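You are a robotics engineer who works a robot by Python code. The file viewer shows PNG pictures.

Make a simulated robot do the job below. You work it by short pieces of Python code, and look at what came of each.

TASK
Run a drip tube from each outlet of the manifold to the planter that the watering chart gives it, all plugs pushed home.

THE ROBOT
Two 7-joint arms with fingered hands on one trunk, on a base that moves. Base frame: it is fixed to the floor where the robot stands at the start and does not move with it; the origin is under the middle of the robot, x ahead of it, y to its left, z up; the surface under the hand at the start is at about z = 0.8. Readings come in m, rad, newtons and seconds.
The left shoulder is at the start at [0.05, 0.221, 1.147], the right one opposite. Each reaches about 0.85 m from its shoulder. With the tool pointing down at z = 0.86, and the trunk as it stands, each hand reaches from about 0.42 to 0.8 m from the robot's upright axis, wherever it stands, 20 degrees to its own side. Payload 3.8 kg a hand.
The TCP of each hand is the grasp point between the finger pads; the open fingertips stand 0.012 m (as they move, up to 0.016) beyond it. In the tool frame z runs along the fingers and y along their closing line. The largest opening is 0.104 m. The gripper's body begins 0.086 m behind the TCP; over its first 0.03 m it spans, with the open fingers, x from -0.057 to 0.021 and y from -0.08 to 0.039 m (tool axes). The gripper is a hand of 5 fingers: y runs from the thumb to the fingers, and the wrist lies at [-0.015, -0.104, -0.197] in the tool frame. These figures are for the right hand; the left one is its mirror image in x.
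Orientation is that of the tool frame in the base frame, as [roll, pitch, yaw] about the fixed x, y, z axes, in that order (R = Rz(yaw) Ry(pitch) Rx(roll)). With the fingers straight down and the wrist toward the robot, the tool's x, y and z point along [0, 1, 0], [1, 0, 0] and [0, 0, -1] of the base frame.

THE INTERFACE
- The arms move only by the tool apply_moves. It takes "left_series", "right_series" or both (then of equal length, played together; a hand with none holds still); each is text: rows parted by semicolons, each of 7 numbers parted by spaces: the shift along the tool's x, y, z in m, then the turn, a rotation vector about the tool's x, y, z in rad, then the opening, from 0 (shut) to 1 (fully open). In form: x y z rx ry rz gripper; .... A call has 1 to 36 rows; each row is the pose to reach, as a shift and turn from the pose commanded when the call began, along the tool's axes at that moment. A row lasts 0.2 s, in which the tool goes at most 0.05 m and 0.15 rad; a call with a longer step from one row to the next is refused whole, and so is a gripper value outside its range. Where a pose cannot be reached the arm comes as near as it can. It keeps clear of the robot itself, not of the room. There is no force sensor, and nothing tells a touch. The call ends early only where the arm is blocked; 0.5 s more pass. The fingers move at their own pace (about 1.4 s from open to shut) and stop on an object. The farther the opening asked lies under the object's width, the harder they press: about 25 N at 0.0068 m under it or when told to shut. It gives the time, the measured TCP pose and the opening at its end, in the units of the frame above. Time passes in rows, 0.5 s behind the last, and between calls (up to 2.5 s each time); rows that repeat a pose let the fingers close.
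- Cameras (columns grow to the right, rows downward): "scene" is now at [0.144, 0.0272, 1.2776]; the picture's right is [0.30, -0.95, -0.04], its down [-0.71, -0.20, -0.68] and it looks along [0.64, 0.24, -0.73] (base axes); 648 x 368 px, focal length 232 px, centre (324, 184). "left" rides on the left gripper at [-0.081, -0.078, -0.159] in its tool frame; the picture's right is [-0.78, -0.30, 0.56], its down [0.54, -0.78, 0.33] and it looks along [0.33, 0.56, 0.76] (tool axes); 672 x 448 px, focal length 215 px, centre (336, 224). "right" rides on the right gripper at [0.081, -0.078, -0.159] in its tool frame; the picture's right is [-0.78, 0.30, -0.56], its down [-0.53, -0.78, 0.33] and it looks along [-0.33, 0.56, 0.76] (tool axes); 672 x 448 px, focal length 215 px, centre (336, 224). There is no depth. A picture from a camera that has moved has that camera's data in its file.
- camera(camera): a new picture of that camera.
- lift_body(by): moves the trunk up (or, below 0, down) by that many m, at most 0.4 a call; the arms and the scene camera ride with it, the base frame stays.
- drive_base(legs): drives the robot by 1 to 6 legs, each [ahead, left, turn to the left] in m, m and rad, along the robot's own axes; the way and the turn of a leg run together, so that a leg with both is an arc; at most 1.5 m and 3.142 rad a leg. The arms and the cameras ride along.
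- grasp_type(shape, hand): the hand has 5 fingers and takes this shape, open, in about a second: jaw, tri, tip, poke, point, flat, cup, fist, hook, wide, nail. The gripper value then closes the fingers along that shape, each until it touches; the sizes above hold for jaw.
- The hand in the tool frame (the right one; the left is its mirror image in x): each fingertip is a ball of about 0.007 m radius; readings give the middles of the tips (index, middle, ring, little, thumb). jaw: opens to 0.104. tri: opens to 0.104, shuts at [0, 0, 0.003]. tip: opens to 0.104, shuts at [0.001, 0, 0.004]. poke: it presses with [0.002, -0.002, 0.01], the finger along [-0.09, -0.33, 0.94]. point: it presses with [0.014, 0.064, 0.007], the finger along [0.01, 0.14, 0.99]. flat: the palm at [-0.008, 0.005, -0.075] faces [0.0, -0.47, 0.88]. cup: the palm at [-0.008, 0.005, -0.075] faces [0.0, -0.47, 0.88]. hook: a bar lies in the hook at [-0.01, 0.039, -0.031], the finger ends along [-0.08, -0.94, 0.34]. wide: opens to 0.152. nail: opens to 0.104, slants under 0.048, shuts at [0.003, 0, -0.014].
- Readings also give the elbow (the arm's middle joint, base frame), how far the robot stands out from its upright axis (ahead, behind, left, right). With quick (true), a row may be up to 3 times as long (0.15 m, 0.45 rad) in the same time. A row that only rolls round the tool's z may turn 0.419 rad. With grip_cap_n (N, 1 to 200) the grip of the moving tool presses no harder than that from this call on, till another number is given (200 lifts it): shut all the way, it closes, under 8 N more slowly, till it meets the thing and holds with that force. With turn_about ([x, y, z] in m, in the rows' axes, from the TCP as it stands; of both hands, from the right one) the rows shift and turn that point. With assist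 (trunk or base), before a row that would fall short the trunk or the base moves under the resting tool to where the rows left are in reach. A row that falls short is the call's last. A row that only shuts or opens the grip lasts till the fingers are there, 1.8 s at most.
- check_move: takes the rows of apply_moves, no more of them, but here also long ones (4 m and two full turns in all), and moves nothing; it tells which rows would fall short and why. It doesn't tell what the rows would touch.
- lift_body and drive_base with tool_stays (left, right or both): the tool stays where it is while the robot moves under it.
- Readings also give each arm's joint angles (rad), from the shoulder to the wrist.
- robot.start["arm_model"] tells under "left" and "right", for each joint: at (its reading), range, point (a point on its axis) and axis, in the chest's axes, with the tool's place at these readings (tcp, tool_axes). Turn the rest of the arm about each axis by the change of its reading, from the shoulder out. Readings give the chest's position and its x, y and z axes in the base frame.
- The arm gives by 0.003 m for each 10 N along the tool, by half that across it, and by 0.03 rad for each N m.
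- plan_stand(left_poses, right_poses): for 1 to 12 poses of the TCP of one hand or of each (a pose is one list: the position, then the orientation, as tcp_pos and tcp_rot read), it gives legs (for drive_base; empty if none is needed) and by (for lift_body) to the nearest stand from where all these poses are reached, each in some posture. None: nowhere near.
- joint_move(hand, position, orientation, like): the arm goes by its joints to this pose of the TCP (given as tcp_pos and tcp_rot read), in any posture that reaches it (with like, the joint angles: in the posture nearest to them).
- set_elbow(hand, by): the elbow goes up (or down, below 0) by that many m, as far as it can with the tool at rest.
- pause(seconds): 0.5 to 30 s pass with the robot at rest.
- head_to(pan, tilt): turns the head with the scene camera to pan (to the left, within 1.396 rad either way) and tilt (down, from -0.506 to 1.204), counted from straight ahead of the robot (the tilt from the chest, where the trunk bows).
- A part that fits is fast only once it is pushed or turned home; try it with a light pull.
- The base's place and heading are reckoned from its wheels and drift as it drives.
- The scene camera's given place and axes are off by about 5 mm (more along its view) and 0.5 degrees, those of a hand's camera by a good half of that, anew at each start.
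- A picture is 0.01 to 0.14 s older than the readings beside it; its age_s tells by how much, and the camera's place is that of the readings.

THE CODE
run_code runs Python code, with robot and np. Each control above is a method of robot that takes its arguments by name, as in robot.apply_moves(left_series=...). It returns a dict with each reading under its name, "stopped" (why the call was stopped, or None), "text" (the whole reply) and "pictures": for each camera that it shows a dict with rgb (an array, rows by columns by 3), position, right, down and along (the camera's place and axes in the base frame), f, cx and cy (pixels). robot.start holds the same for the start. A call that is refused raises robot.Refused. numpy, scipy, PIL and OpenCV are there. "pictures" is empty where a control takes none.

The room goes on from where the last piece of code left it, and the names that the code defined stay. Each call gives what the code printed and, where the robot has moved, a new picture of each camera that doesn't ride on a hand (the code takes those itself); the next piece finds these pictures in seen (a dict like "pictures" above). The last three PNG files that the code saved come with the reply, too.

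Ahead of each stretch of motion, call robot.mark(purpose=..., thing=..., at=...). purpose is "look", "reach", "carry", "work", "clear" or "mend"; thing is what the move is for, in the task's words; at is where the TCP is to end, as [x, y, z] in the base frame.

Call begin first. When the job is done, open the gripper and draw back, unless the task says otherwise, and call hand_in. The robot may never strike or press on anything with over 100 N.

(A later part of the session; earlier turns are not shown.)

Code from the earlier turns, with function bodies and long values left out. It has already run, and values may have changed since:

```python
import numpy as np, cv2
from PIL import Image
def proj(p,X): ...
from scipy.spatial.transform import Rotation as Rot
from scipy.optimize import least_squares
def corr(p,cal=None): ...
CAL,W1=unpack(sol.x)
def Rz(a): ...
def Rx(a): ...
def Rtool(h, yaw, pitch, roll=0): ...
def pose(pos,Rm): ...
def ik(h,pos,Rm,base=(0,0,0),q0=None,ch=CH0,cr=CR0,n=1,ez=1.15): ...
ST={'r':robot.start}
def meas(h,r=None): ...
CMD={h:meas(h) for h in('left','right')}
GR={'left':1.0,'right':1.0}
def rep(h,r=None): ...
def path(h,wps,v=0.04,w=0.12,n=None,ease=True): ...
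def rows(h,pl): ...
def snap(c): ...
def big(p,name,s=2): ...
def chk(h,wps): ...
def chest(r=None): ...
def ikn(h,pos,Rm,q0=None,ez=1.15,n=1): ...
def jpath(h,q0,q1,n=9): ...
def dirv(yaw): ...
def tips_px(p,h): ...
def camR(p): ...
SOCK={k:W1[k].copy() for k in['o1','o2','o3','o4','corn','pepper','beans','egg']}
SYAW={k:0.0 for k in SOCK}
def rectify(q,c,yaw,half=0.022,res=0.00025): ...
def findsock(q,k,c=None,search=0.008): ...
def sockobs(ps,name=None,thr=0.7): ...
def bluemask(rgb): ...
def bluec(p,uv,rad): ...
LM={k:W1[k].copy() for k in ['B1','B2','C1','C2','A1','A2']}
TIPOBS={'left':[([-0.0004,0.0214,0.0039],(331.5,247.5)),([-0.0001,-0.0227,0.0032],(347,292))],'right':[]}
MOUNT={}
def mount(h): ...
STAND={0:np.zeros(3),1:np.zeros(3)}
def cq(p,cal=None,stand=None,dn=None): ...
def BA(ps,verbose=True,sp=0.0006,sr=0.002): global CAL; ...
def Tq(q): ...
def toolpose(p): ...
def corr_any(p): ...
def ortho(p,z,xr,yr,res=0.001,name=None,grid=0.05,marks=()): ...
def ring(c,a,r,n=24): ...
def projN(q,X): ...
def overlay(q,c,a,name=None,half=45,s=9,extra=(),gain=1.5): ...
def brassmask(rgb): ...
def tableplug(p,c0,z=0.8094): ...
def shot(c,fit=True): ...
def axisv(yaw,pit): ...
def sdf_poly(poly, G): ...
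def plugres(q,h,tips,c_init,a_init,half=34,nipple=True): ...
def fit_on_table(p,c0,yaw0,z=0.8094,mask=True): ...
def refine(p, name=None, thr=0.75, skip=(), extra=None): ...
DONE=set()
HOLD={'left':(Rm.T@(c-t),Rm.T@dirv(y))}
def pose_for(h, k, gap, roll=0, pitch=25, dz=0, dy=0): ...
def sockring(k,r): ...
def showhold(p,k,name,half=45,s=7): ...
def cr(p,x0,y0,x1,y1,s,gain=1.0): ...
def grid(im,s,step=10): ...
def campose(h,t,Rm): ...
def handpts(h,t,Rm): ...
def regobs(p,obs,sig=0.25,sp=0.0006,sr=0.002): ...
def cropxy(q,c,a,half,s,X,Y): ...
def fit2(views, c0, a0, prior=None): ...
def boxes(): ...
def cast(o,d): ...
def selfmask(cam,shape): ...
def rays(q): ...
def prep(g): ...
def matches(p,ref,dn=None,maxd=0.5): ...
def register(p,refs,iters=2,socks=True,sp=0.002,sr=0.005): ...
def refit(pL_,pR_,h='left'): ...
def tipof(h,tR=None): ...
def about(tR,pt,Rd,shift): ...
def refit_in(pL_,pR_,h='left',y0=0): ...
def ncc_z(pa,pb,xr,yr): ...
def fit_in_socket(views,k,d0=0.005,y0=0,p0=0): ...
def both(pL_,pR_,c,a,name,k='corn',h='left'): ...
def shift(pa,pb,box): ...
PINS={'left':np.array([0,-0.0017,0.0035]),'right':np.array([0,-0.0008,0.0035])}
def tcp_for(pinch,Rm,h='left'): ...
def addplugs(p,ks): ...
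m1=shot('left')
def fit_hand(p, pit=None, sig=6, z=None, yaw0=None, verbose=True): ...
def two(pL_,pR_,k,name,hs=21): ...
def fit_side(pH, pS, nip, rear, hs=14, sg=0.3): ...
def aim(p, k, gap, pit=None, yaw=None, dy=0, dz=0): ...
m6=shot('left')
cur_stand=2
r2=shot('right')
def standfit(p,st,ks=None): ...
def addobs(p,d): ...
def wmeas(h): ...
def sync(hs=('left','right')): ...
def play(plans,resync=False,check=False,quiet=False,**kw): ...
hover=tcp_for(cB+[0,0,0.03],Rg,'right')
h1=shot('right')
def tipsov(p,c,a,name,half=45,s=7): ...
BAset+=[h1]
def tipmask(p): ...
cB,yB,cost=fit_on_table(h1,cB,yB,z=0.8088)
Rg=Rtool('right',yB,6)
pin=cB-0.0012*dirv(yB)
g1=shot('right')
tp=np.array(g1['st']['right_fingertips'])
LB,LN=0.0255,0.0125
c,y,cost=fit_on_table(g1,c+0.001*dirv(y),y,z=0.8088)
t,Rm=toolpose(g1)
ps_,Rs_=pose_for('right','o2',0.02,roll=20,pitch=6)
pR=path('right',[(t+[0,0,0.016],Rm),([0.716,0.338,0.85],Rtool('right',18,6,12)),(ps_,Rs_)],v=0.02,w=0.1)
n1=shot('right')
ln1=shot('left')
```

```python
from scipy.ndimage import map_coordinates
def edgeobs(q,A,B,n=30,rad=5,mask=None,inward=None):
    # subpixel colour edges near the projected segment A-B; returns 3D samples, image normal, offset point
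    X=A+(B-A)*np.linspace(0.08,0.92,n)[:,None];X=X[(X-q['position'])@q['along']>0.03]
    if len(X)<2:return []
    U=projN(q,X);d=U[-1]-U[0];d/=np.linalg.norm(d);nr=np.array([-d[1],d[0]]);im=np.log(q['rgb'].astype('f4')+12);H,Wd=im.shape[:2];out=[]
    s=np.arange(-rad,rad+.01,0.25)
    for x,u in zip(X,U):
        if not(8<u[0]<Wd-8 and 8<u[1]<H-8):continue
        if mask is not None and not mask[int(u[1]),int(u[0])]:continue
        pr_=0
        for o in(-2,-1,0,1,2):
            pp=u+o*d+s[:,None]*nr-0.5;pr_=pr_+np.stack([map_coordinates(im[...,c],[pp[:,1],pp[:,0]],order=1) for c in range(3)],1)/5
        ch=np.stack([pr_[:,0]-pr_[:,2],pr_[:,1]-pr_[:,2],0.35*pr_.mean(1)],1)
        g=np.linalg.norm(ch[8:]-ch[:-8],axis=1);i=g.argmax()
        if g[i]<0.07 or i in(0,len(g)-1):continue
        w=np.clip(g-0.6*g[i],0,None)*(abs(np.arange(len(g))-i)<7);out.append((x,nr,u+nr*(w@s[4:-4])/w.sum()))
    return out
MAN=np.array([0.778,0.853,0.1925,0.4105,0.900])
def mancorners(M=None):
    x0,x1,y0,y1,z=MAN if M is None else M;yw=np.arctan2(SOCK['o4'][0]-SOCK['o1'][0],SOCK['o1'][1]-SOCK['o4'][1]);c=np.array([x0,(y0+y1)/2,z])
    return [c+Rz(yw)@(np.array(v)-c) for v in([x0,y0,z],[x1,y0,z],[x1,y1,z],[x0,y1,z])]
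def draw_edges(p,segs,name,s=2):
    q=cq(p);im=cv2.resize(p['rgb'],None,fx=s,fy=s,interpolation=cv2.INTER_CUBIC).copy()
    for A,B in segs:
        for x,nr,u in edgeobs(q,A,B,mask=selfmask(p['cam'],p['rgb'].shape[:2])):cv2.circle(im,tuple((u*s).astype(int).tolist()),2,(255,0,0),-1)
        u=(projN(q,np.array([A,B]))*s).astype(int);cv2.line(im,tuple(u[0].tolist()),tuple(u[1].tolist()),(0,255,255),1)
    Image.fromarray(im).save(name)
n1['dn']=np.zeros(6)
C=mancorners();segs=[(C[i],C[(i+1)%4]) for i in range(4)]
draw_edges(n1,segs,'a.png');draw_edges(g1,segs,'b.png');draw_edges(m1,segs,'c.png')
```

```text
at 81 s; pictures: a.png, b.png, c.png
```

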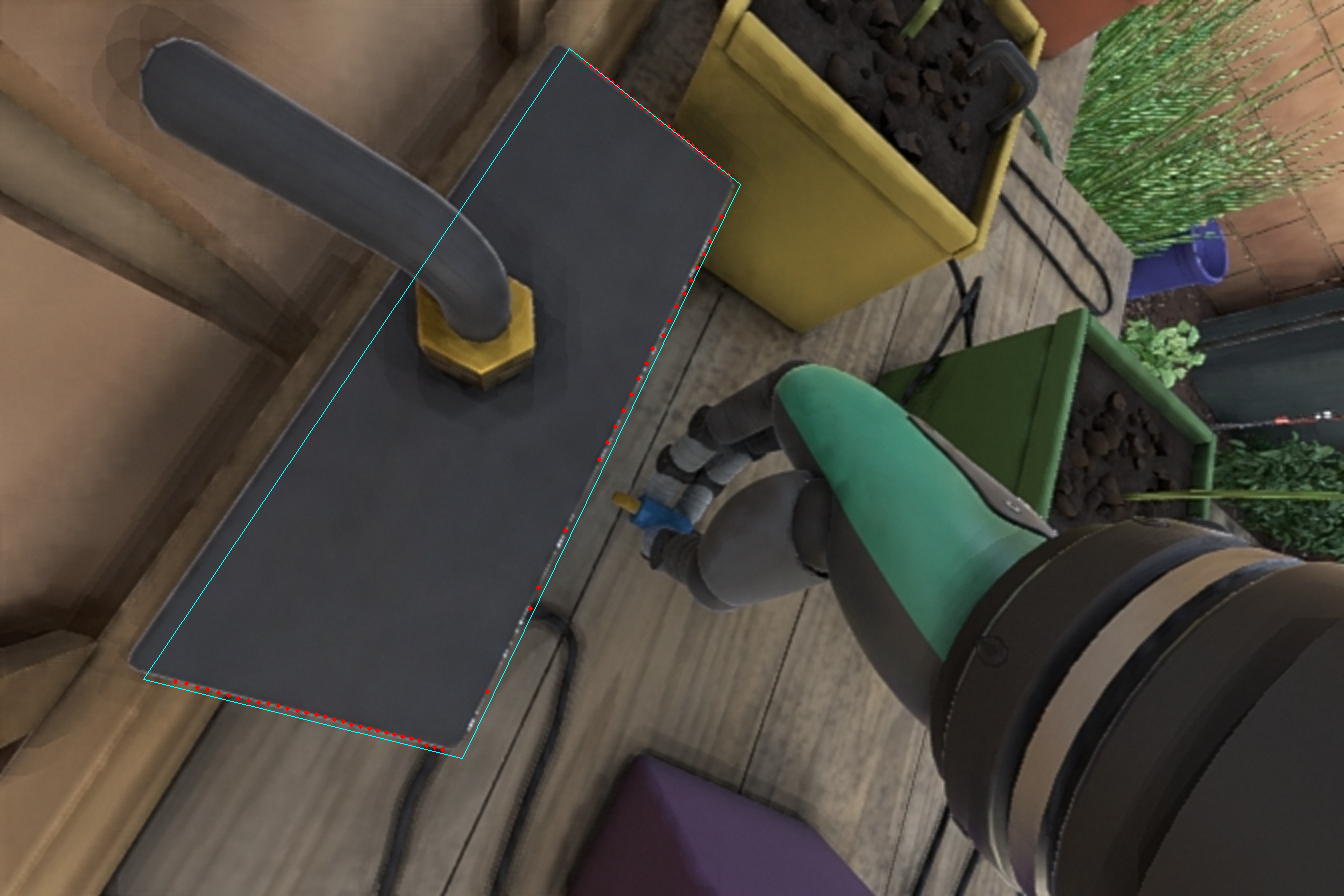

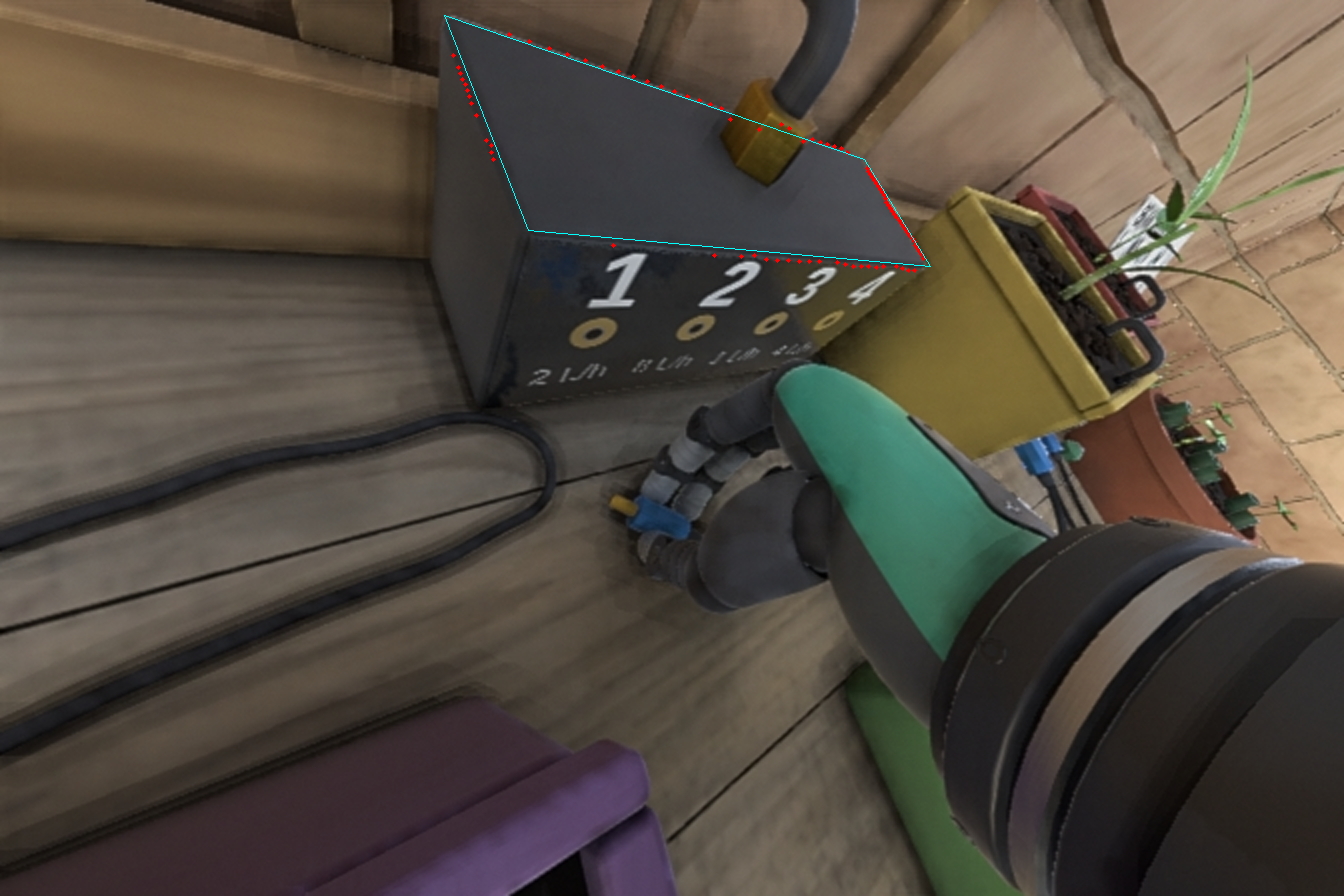

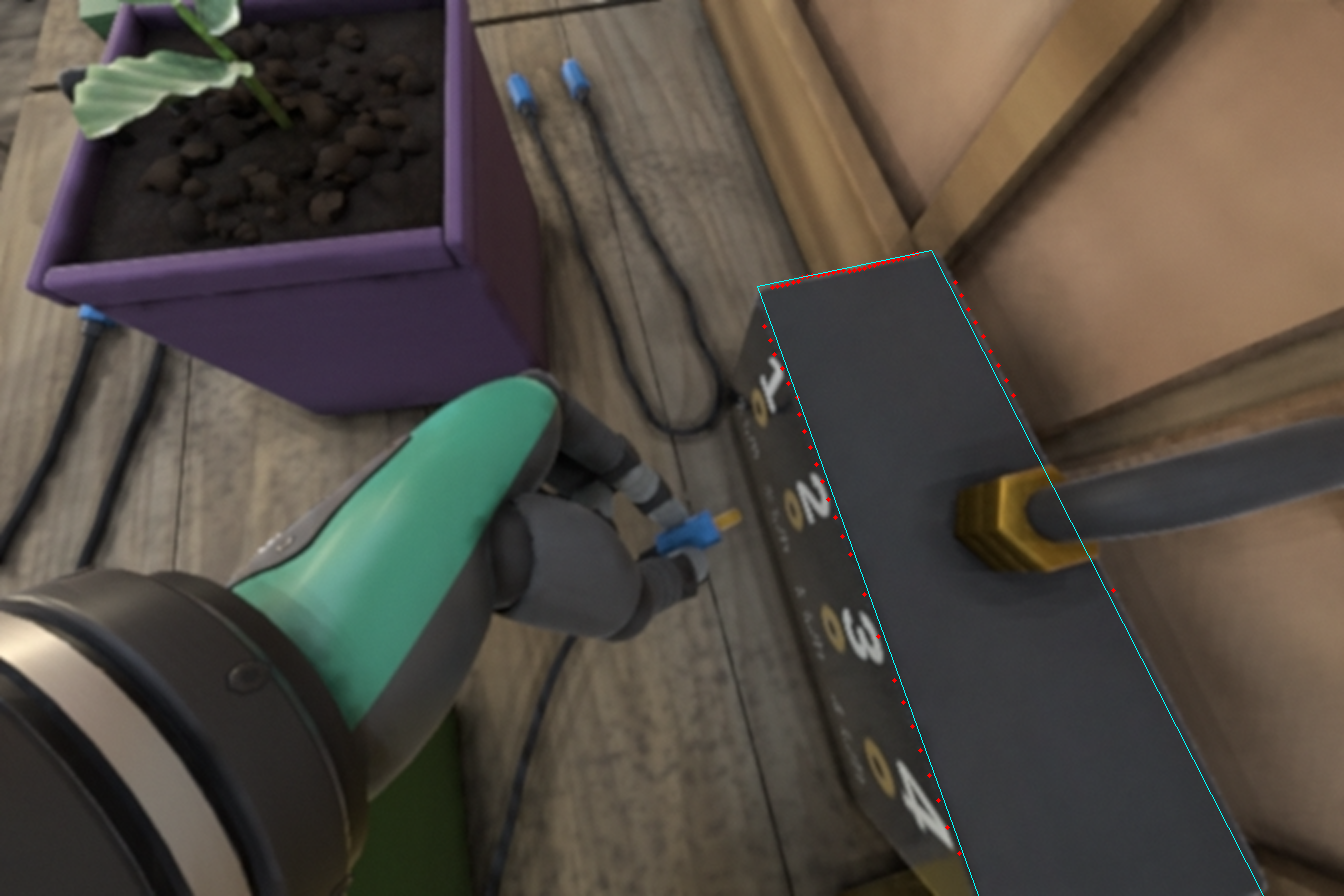

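```python
MAN=np.array([0.7795,0.858,0.1935,0.409,0.8985])
sil=[(g1,[0,1]),(h1,[0,1]),(m1,[1,2]),(m6,[1,2]),(r2,[0,1]),(n1,[0,1,2,3])]
for it in range(3):
    C=mancorners();E=[]
    for p,es in sil:
        for i in es:
            for x,nr,u in edgeobs(cq(p),C[i],C[(i+1)%4],rad=5 if it==0 else 3):E.append((p,i,np.linalg.norm(x-C[i])/np.linalg.norm(C[(i+1)%4]-C[i]),nr,u))
    def f(x):
        C=mancorners(x[:5]);Qs={id(p):cq(p,dn=x[5:] if p is n1 else None) for p,_ in sil}
        r=[(proj(Qs[id(p)],C[i]+(C[(i+1)%4]-C[i])*s)-u)@nr/1.0 for p,i,s,nr,u in E]
        return np.r_[r,x[5:]/np.array([.0007]*3+[.002]*3),((x[2]+x[3])/2-(SOCK['o1'][1]+SOCK['o4'][1])/2)/0.0003,(x[0]-SOCK['o2'][0]-0.0005)/0.0005]
    so=least_squares(f,np.r_[MAN,n1['dn']],x_scale=0.001,loss='cauchy');MAN=so.x[:5];n1['dn']=so.x[5:]
print(MAN.round(4),(n1['dn']*1000).round(1),np.median(abs(so.fun[:len(E)])))
def reg_edges(p,segs,sp=0.0008,sr=0.002,w=1.0):
    p.setdefault('dn',np.zeros(6));mk=selfmask(p['cam'],p['rgb'].shape[:2])
    for it in range(3):
        E=[e for A,B in segs for e in edgeobs(cq(p),A,B,rad=6 if it==0 else 3,mask=mk)]
        X=np.array([e[0] for e in E]);Nn=np.array([e[1] for e in E]);U=np.array([e[2] for e in E]);so_={k:v for k,v in p['obs'].items() if k in SOCK}
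        def f(d):
            q=cq(p,dn=d);return np.concatenate([((projN(q,X)-U)*Nn).sum(1)*w]+[(proj(q,SOCK[k])-o)/0.25 for k,o in so_.items()]+[d/np.array([sp]*3+[sr]*3)])
        so=least_squares(f,p['dn'],x_scale=0.001,loss='cauchy');p['dn']=so.x
    print('edges',len(E),'med %.2f'%np.median(abs(so.fun[:len(E)]/w)),'dn',(p['dn']*1000).round(1))
def mansegs():
    C=mancorners();return [(C[i],C[(i+1)%4]) for i in range(4)]
ln1=shot('left');refine(ln1,skip=('egg',));n1b=shot('right');n1b['dn']=n1['dn'].copy();reg_edges(n1b,mansegs())
def fit_both(pH,pS,hs=26,pr=4):
    h=pH['cam'];mk=tipmask(pH);t,Rm=toolpose(pH);c=t+Rm@HOLD[h][0];a=Rm@HOLD[h][1];p0=np.degrees(np.arcsin(a[2]))
    c2,a2,cost=fit2([(cq(pH),h,mk,34,True),(cq(pS),pS['cam'],[(X,r*0.95) for X,r in mk[1:5]],hs,False)],c,a,prior=lambda x:np.array([(x[4]-p0)/pr*2]))
    HOLD[h]=(Rm.T@(c2-t),Rm.T@a2);print('hold',HOLD[h][0].round(4),HOLD[h][1].round(3),'cost %.1f'%cost)
H0=HOLD['right'];fit_hand(n1b,sig=1);two(n1b,ln1,'o2','a.png',hs=32)
```

```text
[0.7783 0.8573 0.1916 0.4102 0.8988] [ 1.   0.8  0.2 -0.2  0.9 -2.5] 0.3464928634069186
reg ['o1', 'o2'] dn [-0.   0.   0.  -0.2 -0.3 -0.1] res px [-0.03  0.08  0.01 -0.07]
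edges 114 med 0.30 dn [ 1.1  0.8  0.2 -0.1  0.7 -2.1]
hold [-0.0006  0.001   0.0033] [ 0.995 -0.028  0.098] cost 24.8
tip rel socket mm: along -20.0 left -4.1 up 0.5 yaw -1.4 pitch -0.5
Traceback (most recent call last):
  File "code68", line 31, in <module>
    H0=HOLD['right'];fit_hand(n1b,sig=1);two(n1b,ln1,'o2','a.png',hs=32)
                                         ~~~^^^^^^^^^^^^^^^^^^^^^^^^^^^^
  File "code52", line 20, in two
    Image.fromarray(np.vstack([A,B])).save(name)
                    ~~~~~~~~~^^^^^^^
ValueError: all the input array dimensions except for the concatenation axis must match exactly, but along dimension 1, the array at index 0 has size 1176 and the array at index 1 has size 1152
at 81 s; pictures: none, as the robot has not moved
```

```python
two(n1b,ln1,'o2','a.png',hs=42)
Hh=HOLD['right'];fit_both(n1b,ln1);two(n1b,ln1,'o2','b.png',hs=42)
print(cq(ln1)['position'],proj(cq(ln1),SOCK['o2']+[0,0,0.001])-proj(cq(ln1),SOCK['o2']))
```

```text
tip rel socket mm: along -20.0 left -4.1 up 0.5 yaw -1.4 pitch -0.5
hold [-0.0008  0.0014  0.0039] [ 0.991 -0.017  0.135] cost 42.4
tip rel socket mm: along -20.2 left -4.2 up -1.2 yaw -1.2 pitch -2.7
[0.48402154 0.7717833  1.26436092] [ 0.11574539 -0.54404157]
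at 81 s; pictures: a.png, b.png
```

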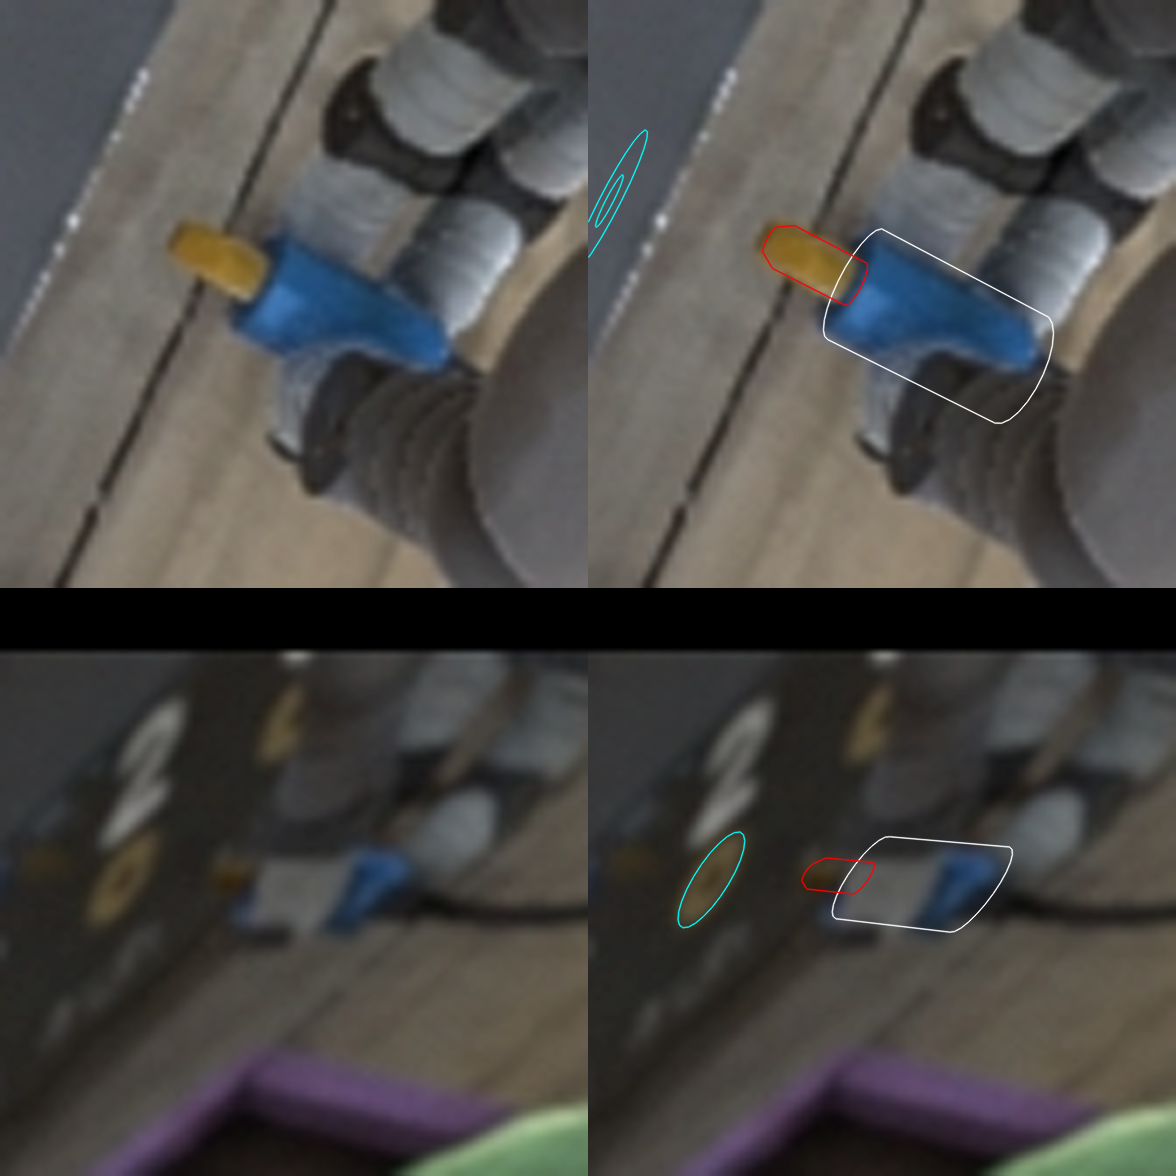

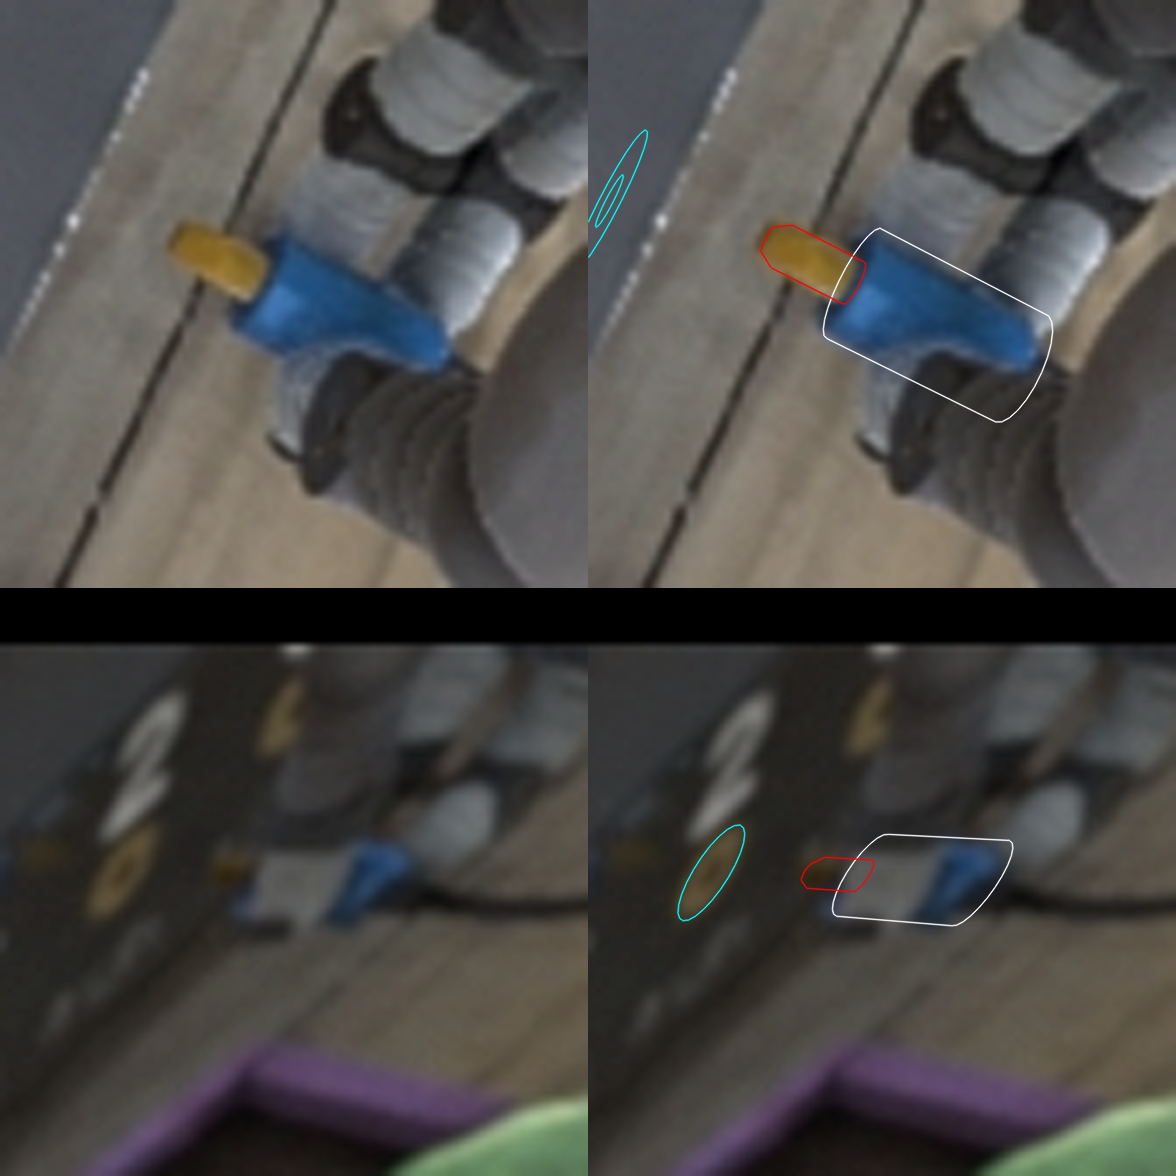

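```python
HOLD['right']=tuple((np.array(a)*0.6+np.array(b)*0.4) for a,b in zip(Hh,HOLD['right']))
CMD['right']=toolpose(n1b)
robot.mark(purpose='work',thing='push the plug into outlet 2',at=list(aim(n1b,'o2',-LN,0,0)[0]))
play({'right':path('right',[aim(n1b,'o2',0.003,0.5,0)],n=4)})
n2=shot('right');ln2=shot('left');ln2['dn']=ln1['dn'].copy();reg_edges(n2,mansegs());two(n2,ln2,'o2','a.png',hs=21)
```

```text
right 4 rows; err mm [ 1.9 -0.4  0.2] deg [-0.14  0.3   0.1 ]
right t 81.8 stopped None pos [0.7548 0.3311 0.8589] gap 0.01 elbow [0.4519, 0.1711, 1.1141] q [1.593, 0.283, -1.576, 0.99, -1.923, 1.613, -0.768]
   tips [[0.0077, 0.0118, 0.0045], [-0.0091, 0.012, 0.0036], [-0.0248, -0.0054, -0.0644], [-0.0367, -0.0054, -0.0704], [-0.001, -0.0109, 0.0021]] chest [0.1241, 0.4419, 1.1501] base [0.1126, 0.4406, 0.006]
edges 105 med 0.32 dn [ 1.   0.7  0.  -0.   0.2 -1.8]
tip rel socket mm: along -2.4 left 0.1 up -0.0 yaw 0.1 pitch 0.2
at 82 s; pictures: scene, a.png
```

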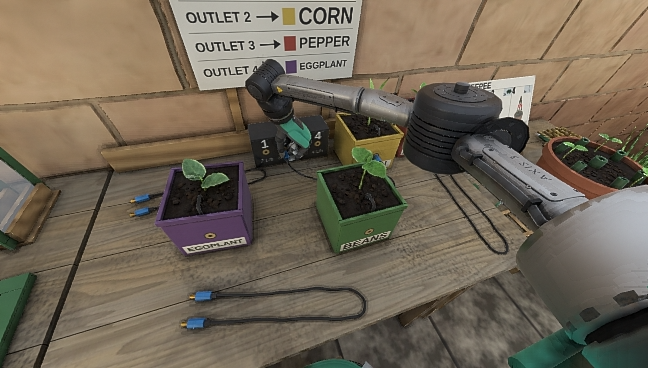

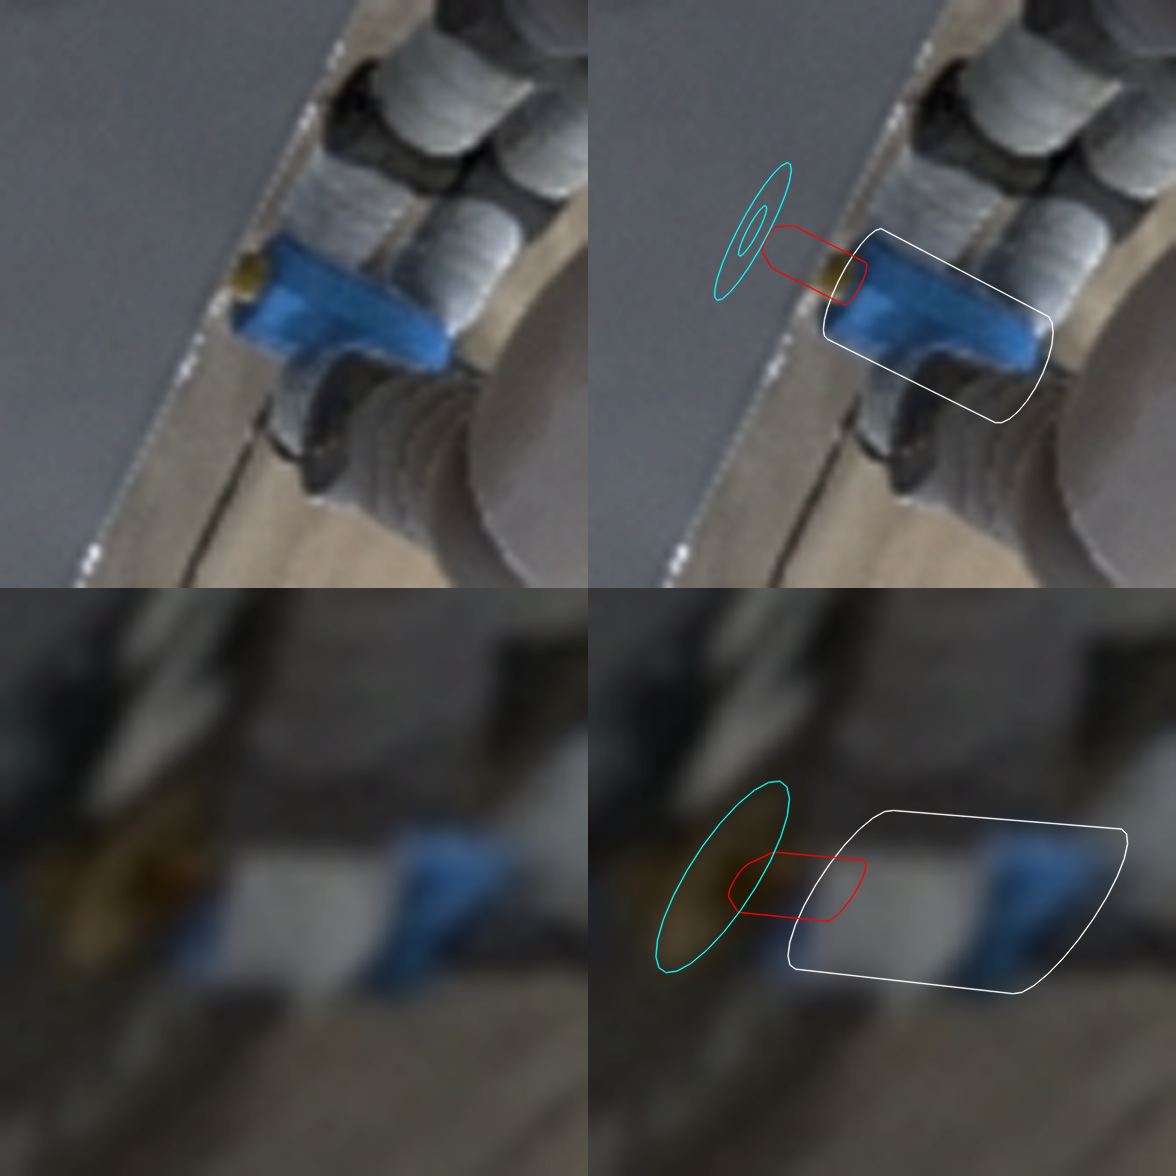

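```python
t,Rm=CMD['right']
play({'right':[(t+[dx,0,0.0003],Rm,0.0) for dx in(0.002,0.0045,0.007)]})
n3=shot('right');ln3=shot('left');ln3['dn']=ln1['dn'].copy();reg_edges(n3,mansegs());two(n3,ln3,'o2','a.png',hs=21)
```

```text
right 3 rows; err mm [-0.6 -1.6 -1.2] deg [-0.14  0.3   0.05]
right t 82.8 stopped None pos [0.7593 0.3299 0.8578] gap 0.01 elbow [0.4526, 0.1759, 1.1133] q [1.593, 0.258, -1.576, 0.941, -1.923, 1.606, -0.791]
   tips [[0.0077, 0.0118, 0.0045], [-0.0091, 0.012, 0.0036], [-0.0253, -0.0039, -0.0655], [-0.037, -0.0055, -0.0719], [-0.001, -0.0109, 0.0021]] chest [0.1236, 0.4416, 1.1501] base [0.1126, 0.4406, 0.006]
edges 101 med 0.25 dn [ 0.8  0.6 -0.4 -0.   0.2 -1.7]
tip rel socket mm: along 2.8 left -0.2 up 0.3 yaw 0.0 pitch 0.2
at 83 s; pictures: scene, a.png
```

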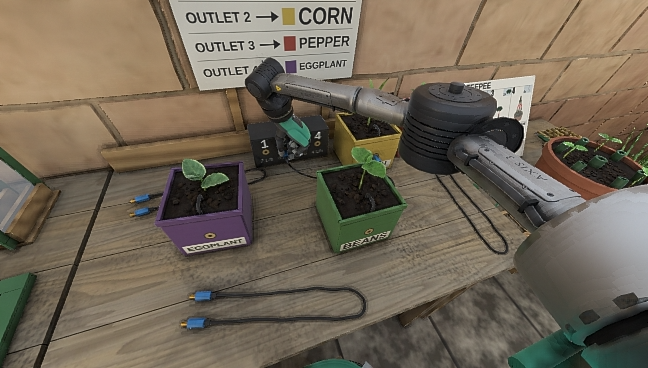

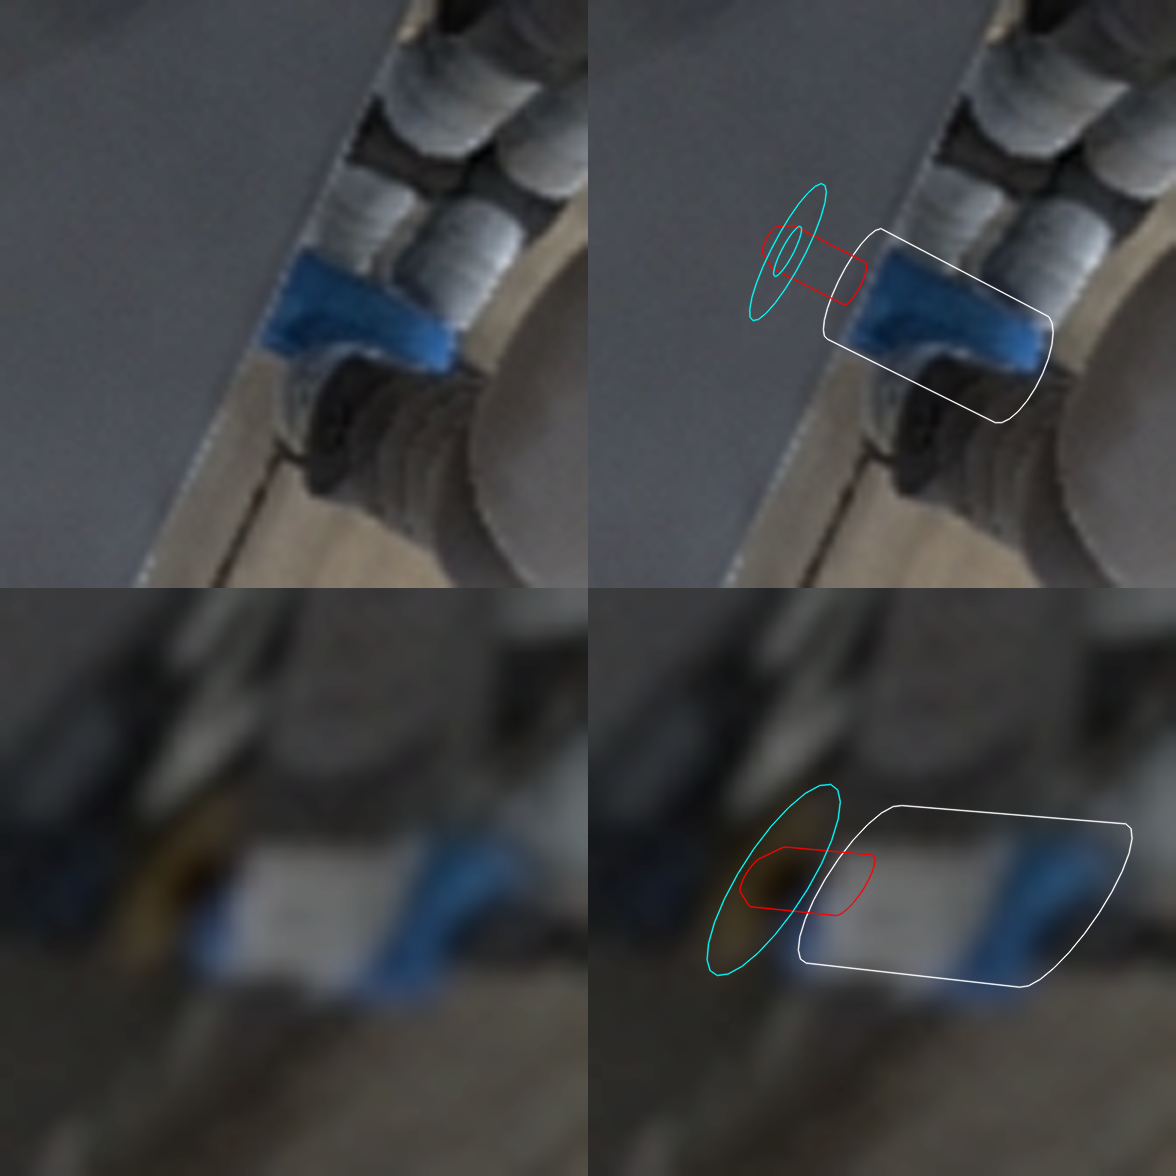

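```python
t,Rm=CMD['right']
play({'right':[(t+[dx,0,0],Rm,0.0) for dx in(0.003,0.006,0.0085,0.0105)]})
n4=shot('right');ln4=shot('left');ln4['dn']=ln1['dn'].copy();reg_edges(n4,mansegs());two(n4,ln4,'o2','a.png',hs=21)
```

```text
right 4 rows; err mm [-4.1 -1.   0.1] deg [-0.    0.63 -0.06]
right t 84.0 stopped None pos [0.7663 0.3305 0.8591] gap 0.01 elbow [0.4544, 0.1874, 1.1123] q [1.597, 0.216, -1.576, 0.85, -1.92, 1.595, -0.838]
   tips [[0.0071, 0.011, 0.0036], [-0.0098, 0.0127, 0.0035], [-0.0253, -0.0039, -0.0655], [-0.037, -0.0055, -0.0719], [-0.0023, -0.0112, 0.0021]] chest [0.1231, 0.4418, 1.1516] base [0.1125, 0.4406, 0.006]
edges 97 med 0.19 dn [ 0.4  1.6 -0.1  0.2 -0.  -1.8]
tip rel socket mm: along 11.4 left -1.0 up 0.8 yaw -0.0 pitch -0.0
at 84 s; pictures: scene, a.png
```

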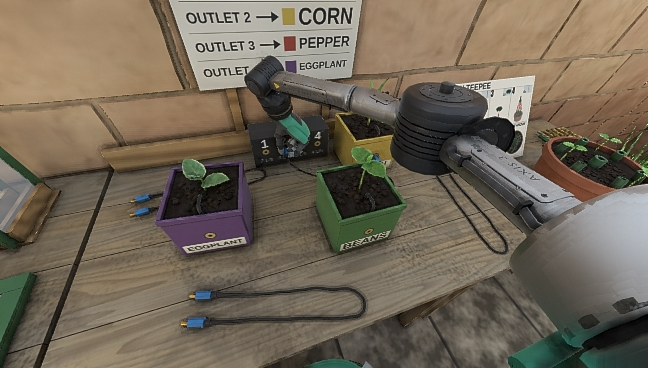

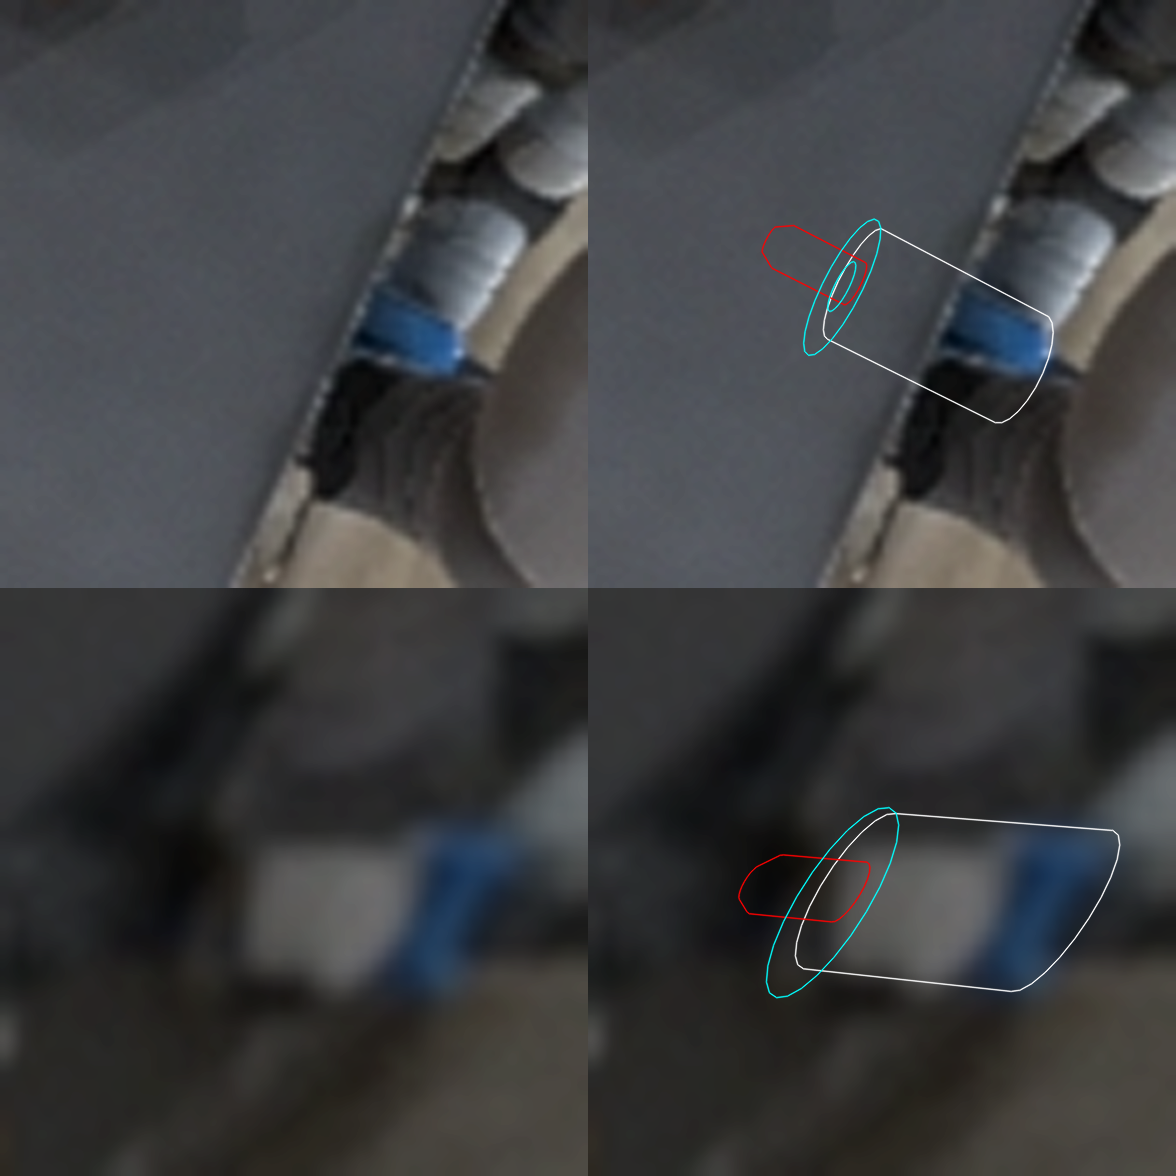

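```python
t,Rm=CMD['right']
robot.mark(purpose='work',thing='light pull on the plug in outlet 2',at=list(t-[0.0075,0,0]))
play({'right':[(t+[-0.004,0,0],Rm,0.0),(t+[-0.0075,0,0],Rm,0.0)]})
n5=shot('right');ln5=shot('left');ln5['dn']=ln1['dn'].copy();reg_edges(n5,mansegs());two(n5,ln5,'o2','a.png',hs=21)
```

```text
right 2 rows; err mm [ 3.3 -0.8  0.1] deg [ 0.12 -0.12 -0.09]
right t 84.9 stopped None pos [0.7662 0.3307 0.8591] gap 0.0099 elbow [0.4533, 0.1829, 1.115] q [1.597, 0.246, -1.578, 0.911, -1.925, 1.595, -0.805]
   tips [[0.0081, 0.012, 0.0038], [-0.0095, 0.0116, 0.0032], [-0.0253, -0.0039, -0.0655], [-0.037, -0.0055, -0.0719], [-0.0018, -0.0112, 0.0012]] chest [0.125, 0.442, 1.1503] base [0.1129, 0.4407, 0.006]
edges 99 med 0.25 dn [ 1.6  1.3 -0.  -0.3  0.3 -0.4]
tip rel socket mm: along 9.7 left -0.5 up 1.0 yaw -0.0 pitch 0.7
at 85 s; pictures: scene, a.png
```

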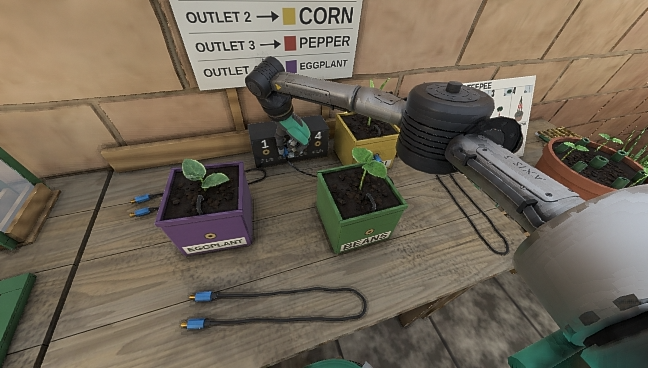

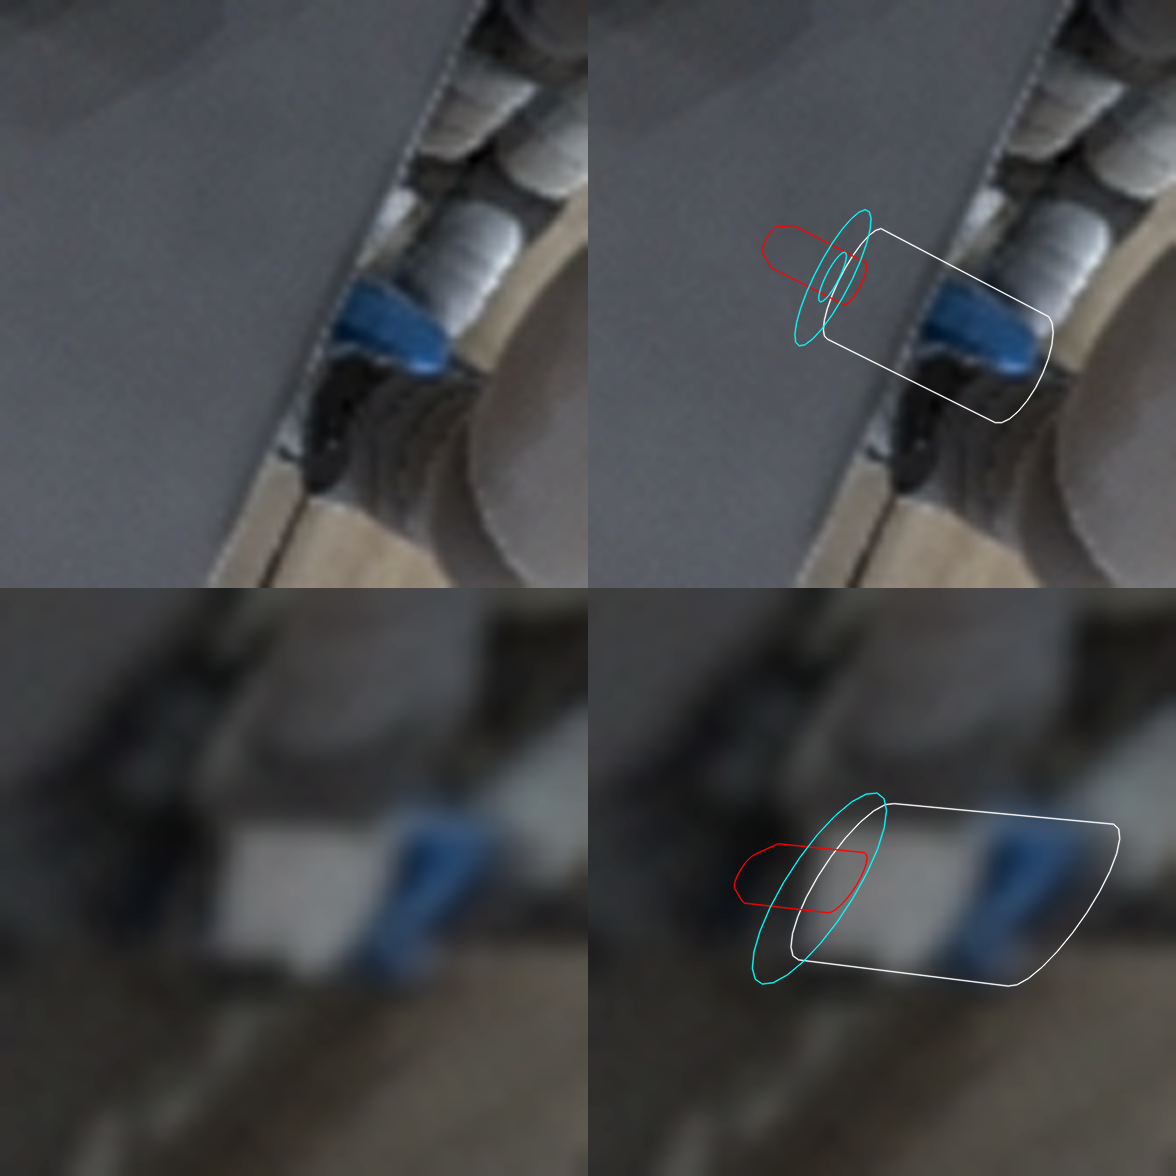

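```python
DONE.add('o2')
def release(h,unload):
    t,Rm=CMD[h];t=t+np.array(unload)
    play({h:[(t,Rm,0.0),(t,Rm,0.28)]},quiet=True);print('gap',ST['r'][h+'_finger_gap'])
robot.mark(purpose='clear',thing='plug in outlet 2',at=[0.74,0.33,0.93])
release('right',[0.002,0,0])
t,Rm=CMD['right'];cC=LM['C1'].copy();yC=-4.5
Rg=Rtool('right',yC,6);hover=tcp_for(cC+[0,0,0.03],Rg,'right')
robot.mark(purpose='reach',thing='first plug of the drip tube for the pepper planter',at=list(tcp_for(cC,Rg,'right')))
pR=path('right',[(t+[-0.006,0.008,0.03],Rm),([0.715,0.315,0.95],Rtool('right',0,6,14)),([0.665,0.2,0.985],Rtool('right',0,6,8)),([0.648,0.06,0.98],Rtool('right',-2,6,2)),([0.645,-0.07,0.93],Rg),(hover,Rg)])
play({'right':pR},check=True)
h2=shot('right');refine(h2);big(h2,'b.png');lo=shot('left');refine(lo,skip=('egg',));so_=shot('scene');refine(so_)
c_=SOCK['o2']-[LB/2,0,0]
Image.fromarray(np.vstack([overlay(cq(lo),c_,dirv(0),half=28,s=10,extra=[(sockring('o2',0.0096),(0,255,255))]),overlay(cq(so_),c_,dirv(0),half=14,s=20,extra=[(sockring('o2',0.0096),(0,255,255))])])).save('a.png')
```

```text
right 2 rows; err mm [-0.4 -1.6 -0.8] deg [-0.15  0.07 -0.13]
gap 0.0307
right 18 rows; err mm [-1.9  1.5 -2. ] deg [-0.09  0.05  0.06]
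right t 90.6 stopped None pos [ 0.6501 -0.089   0.8403] gap 0.0308 elbow [0.3149, -0.0335, 1.1458] q [1.805, 1.136, -2.012, 1.412, -2.122, 1.41, -1.031]
   tips [[0.0086, 0.0213, 0.0048], [-0.0088, 0.0218, 0.005], [-0.025, -0.0069, -0.056], [-0.0367, -0.0093, -0.0614], [-0.0001, -0.0234, 0.0025]] chest [0.1245, 0.4414, 1.1491] base [0.1126, 0.4406, 0.006]
reg: no sockets
reg ['o1', 'o3'] dn [-0.1 -0.1  0.1 -0.3 -1.3 -0.9] res px [ 0.02 -0.02 -0.06 -0.  ]
reg ['o1', 'o3', 'o4', 'pepper', 'beans', 'egg'] dn [-0.1 -0.1  0.1  0.4 -0.1 -1.3] res px [-0.01  0.06 -0.08  0.12 -0.06  0.07  0.05 -0.17 -0.01 -0.02  0.05 -0.09]
at 91 s; pictures: scene, b.png, a.png
```

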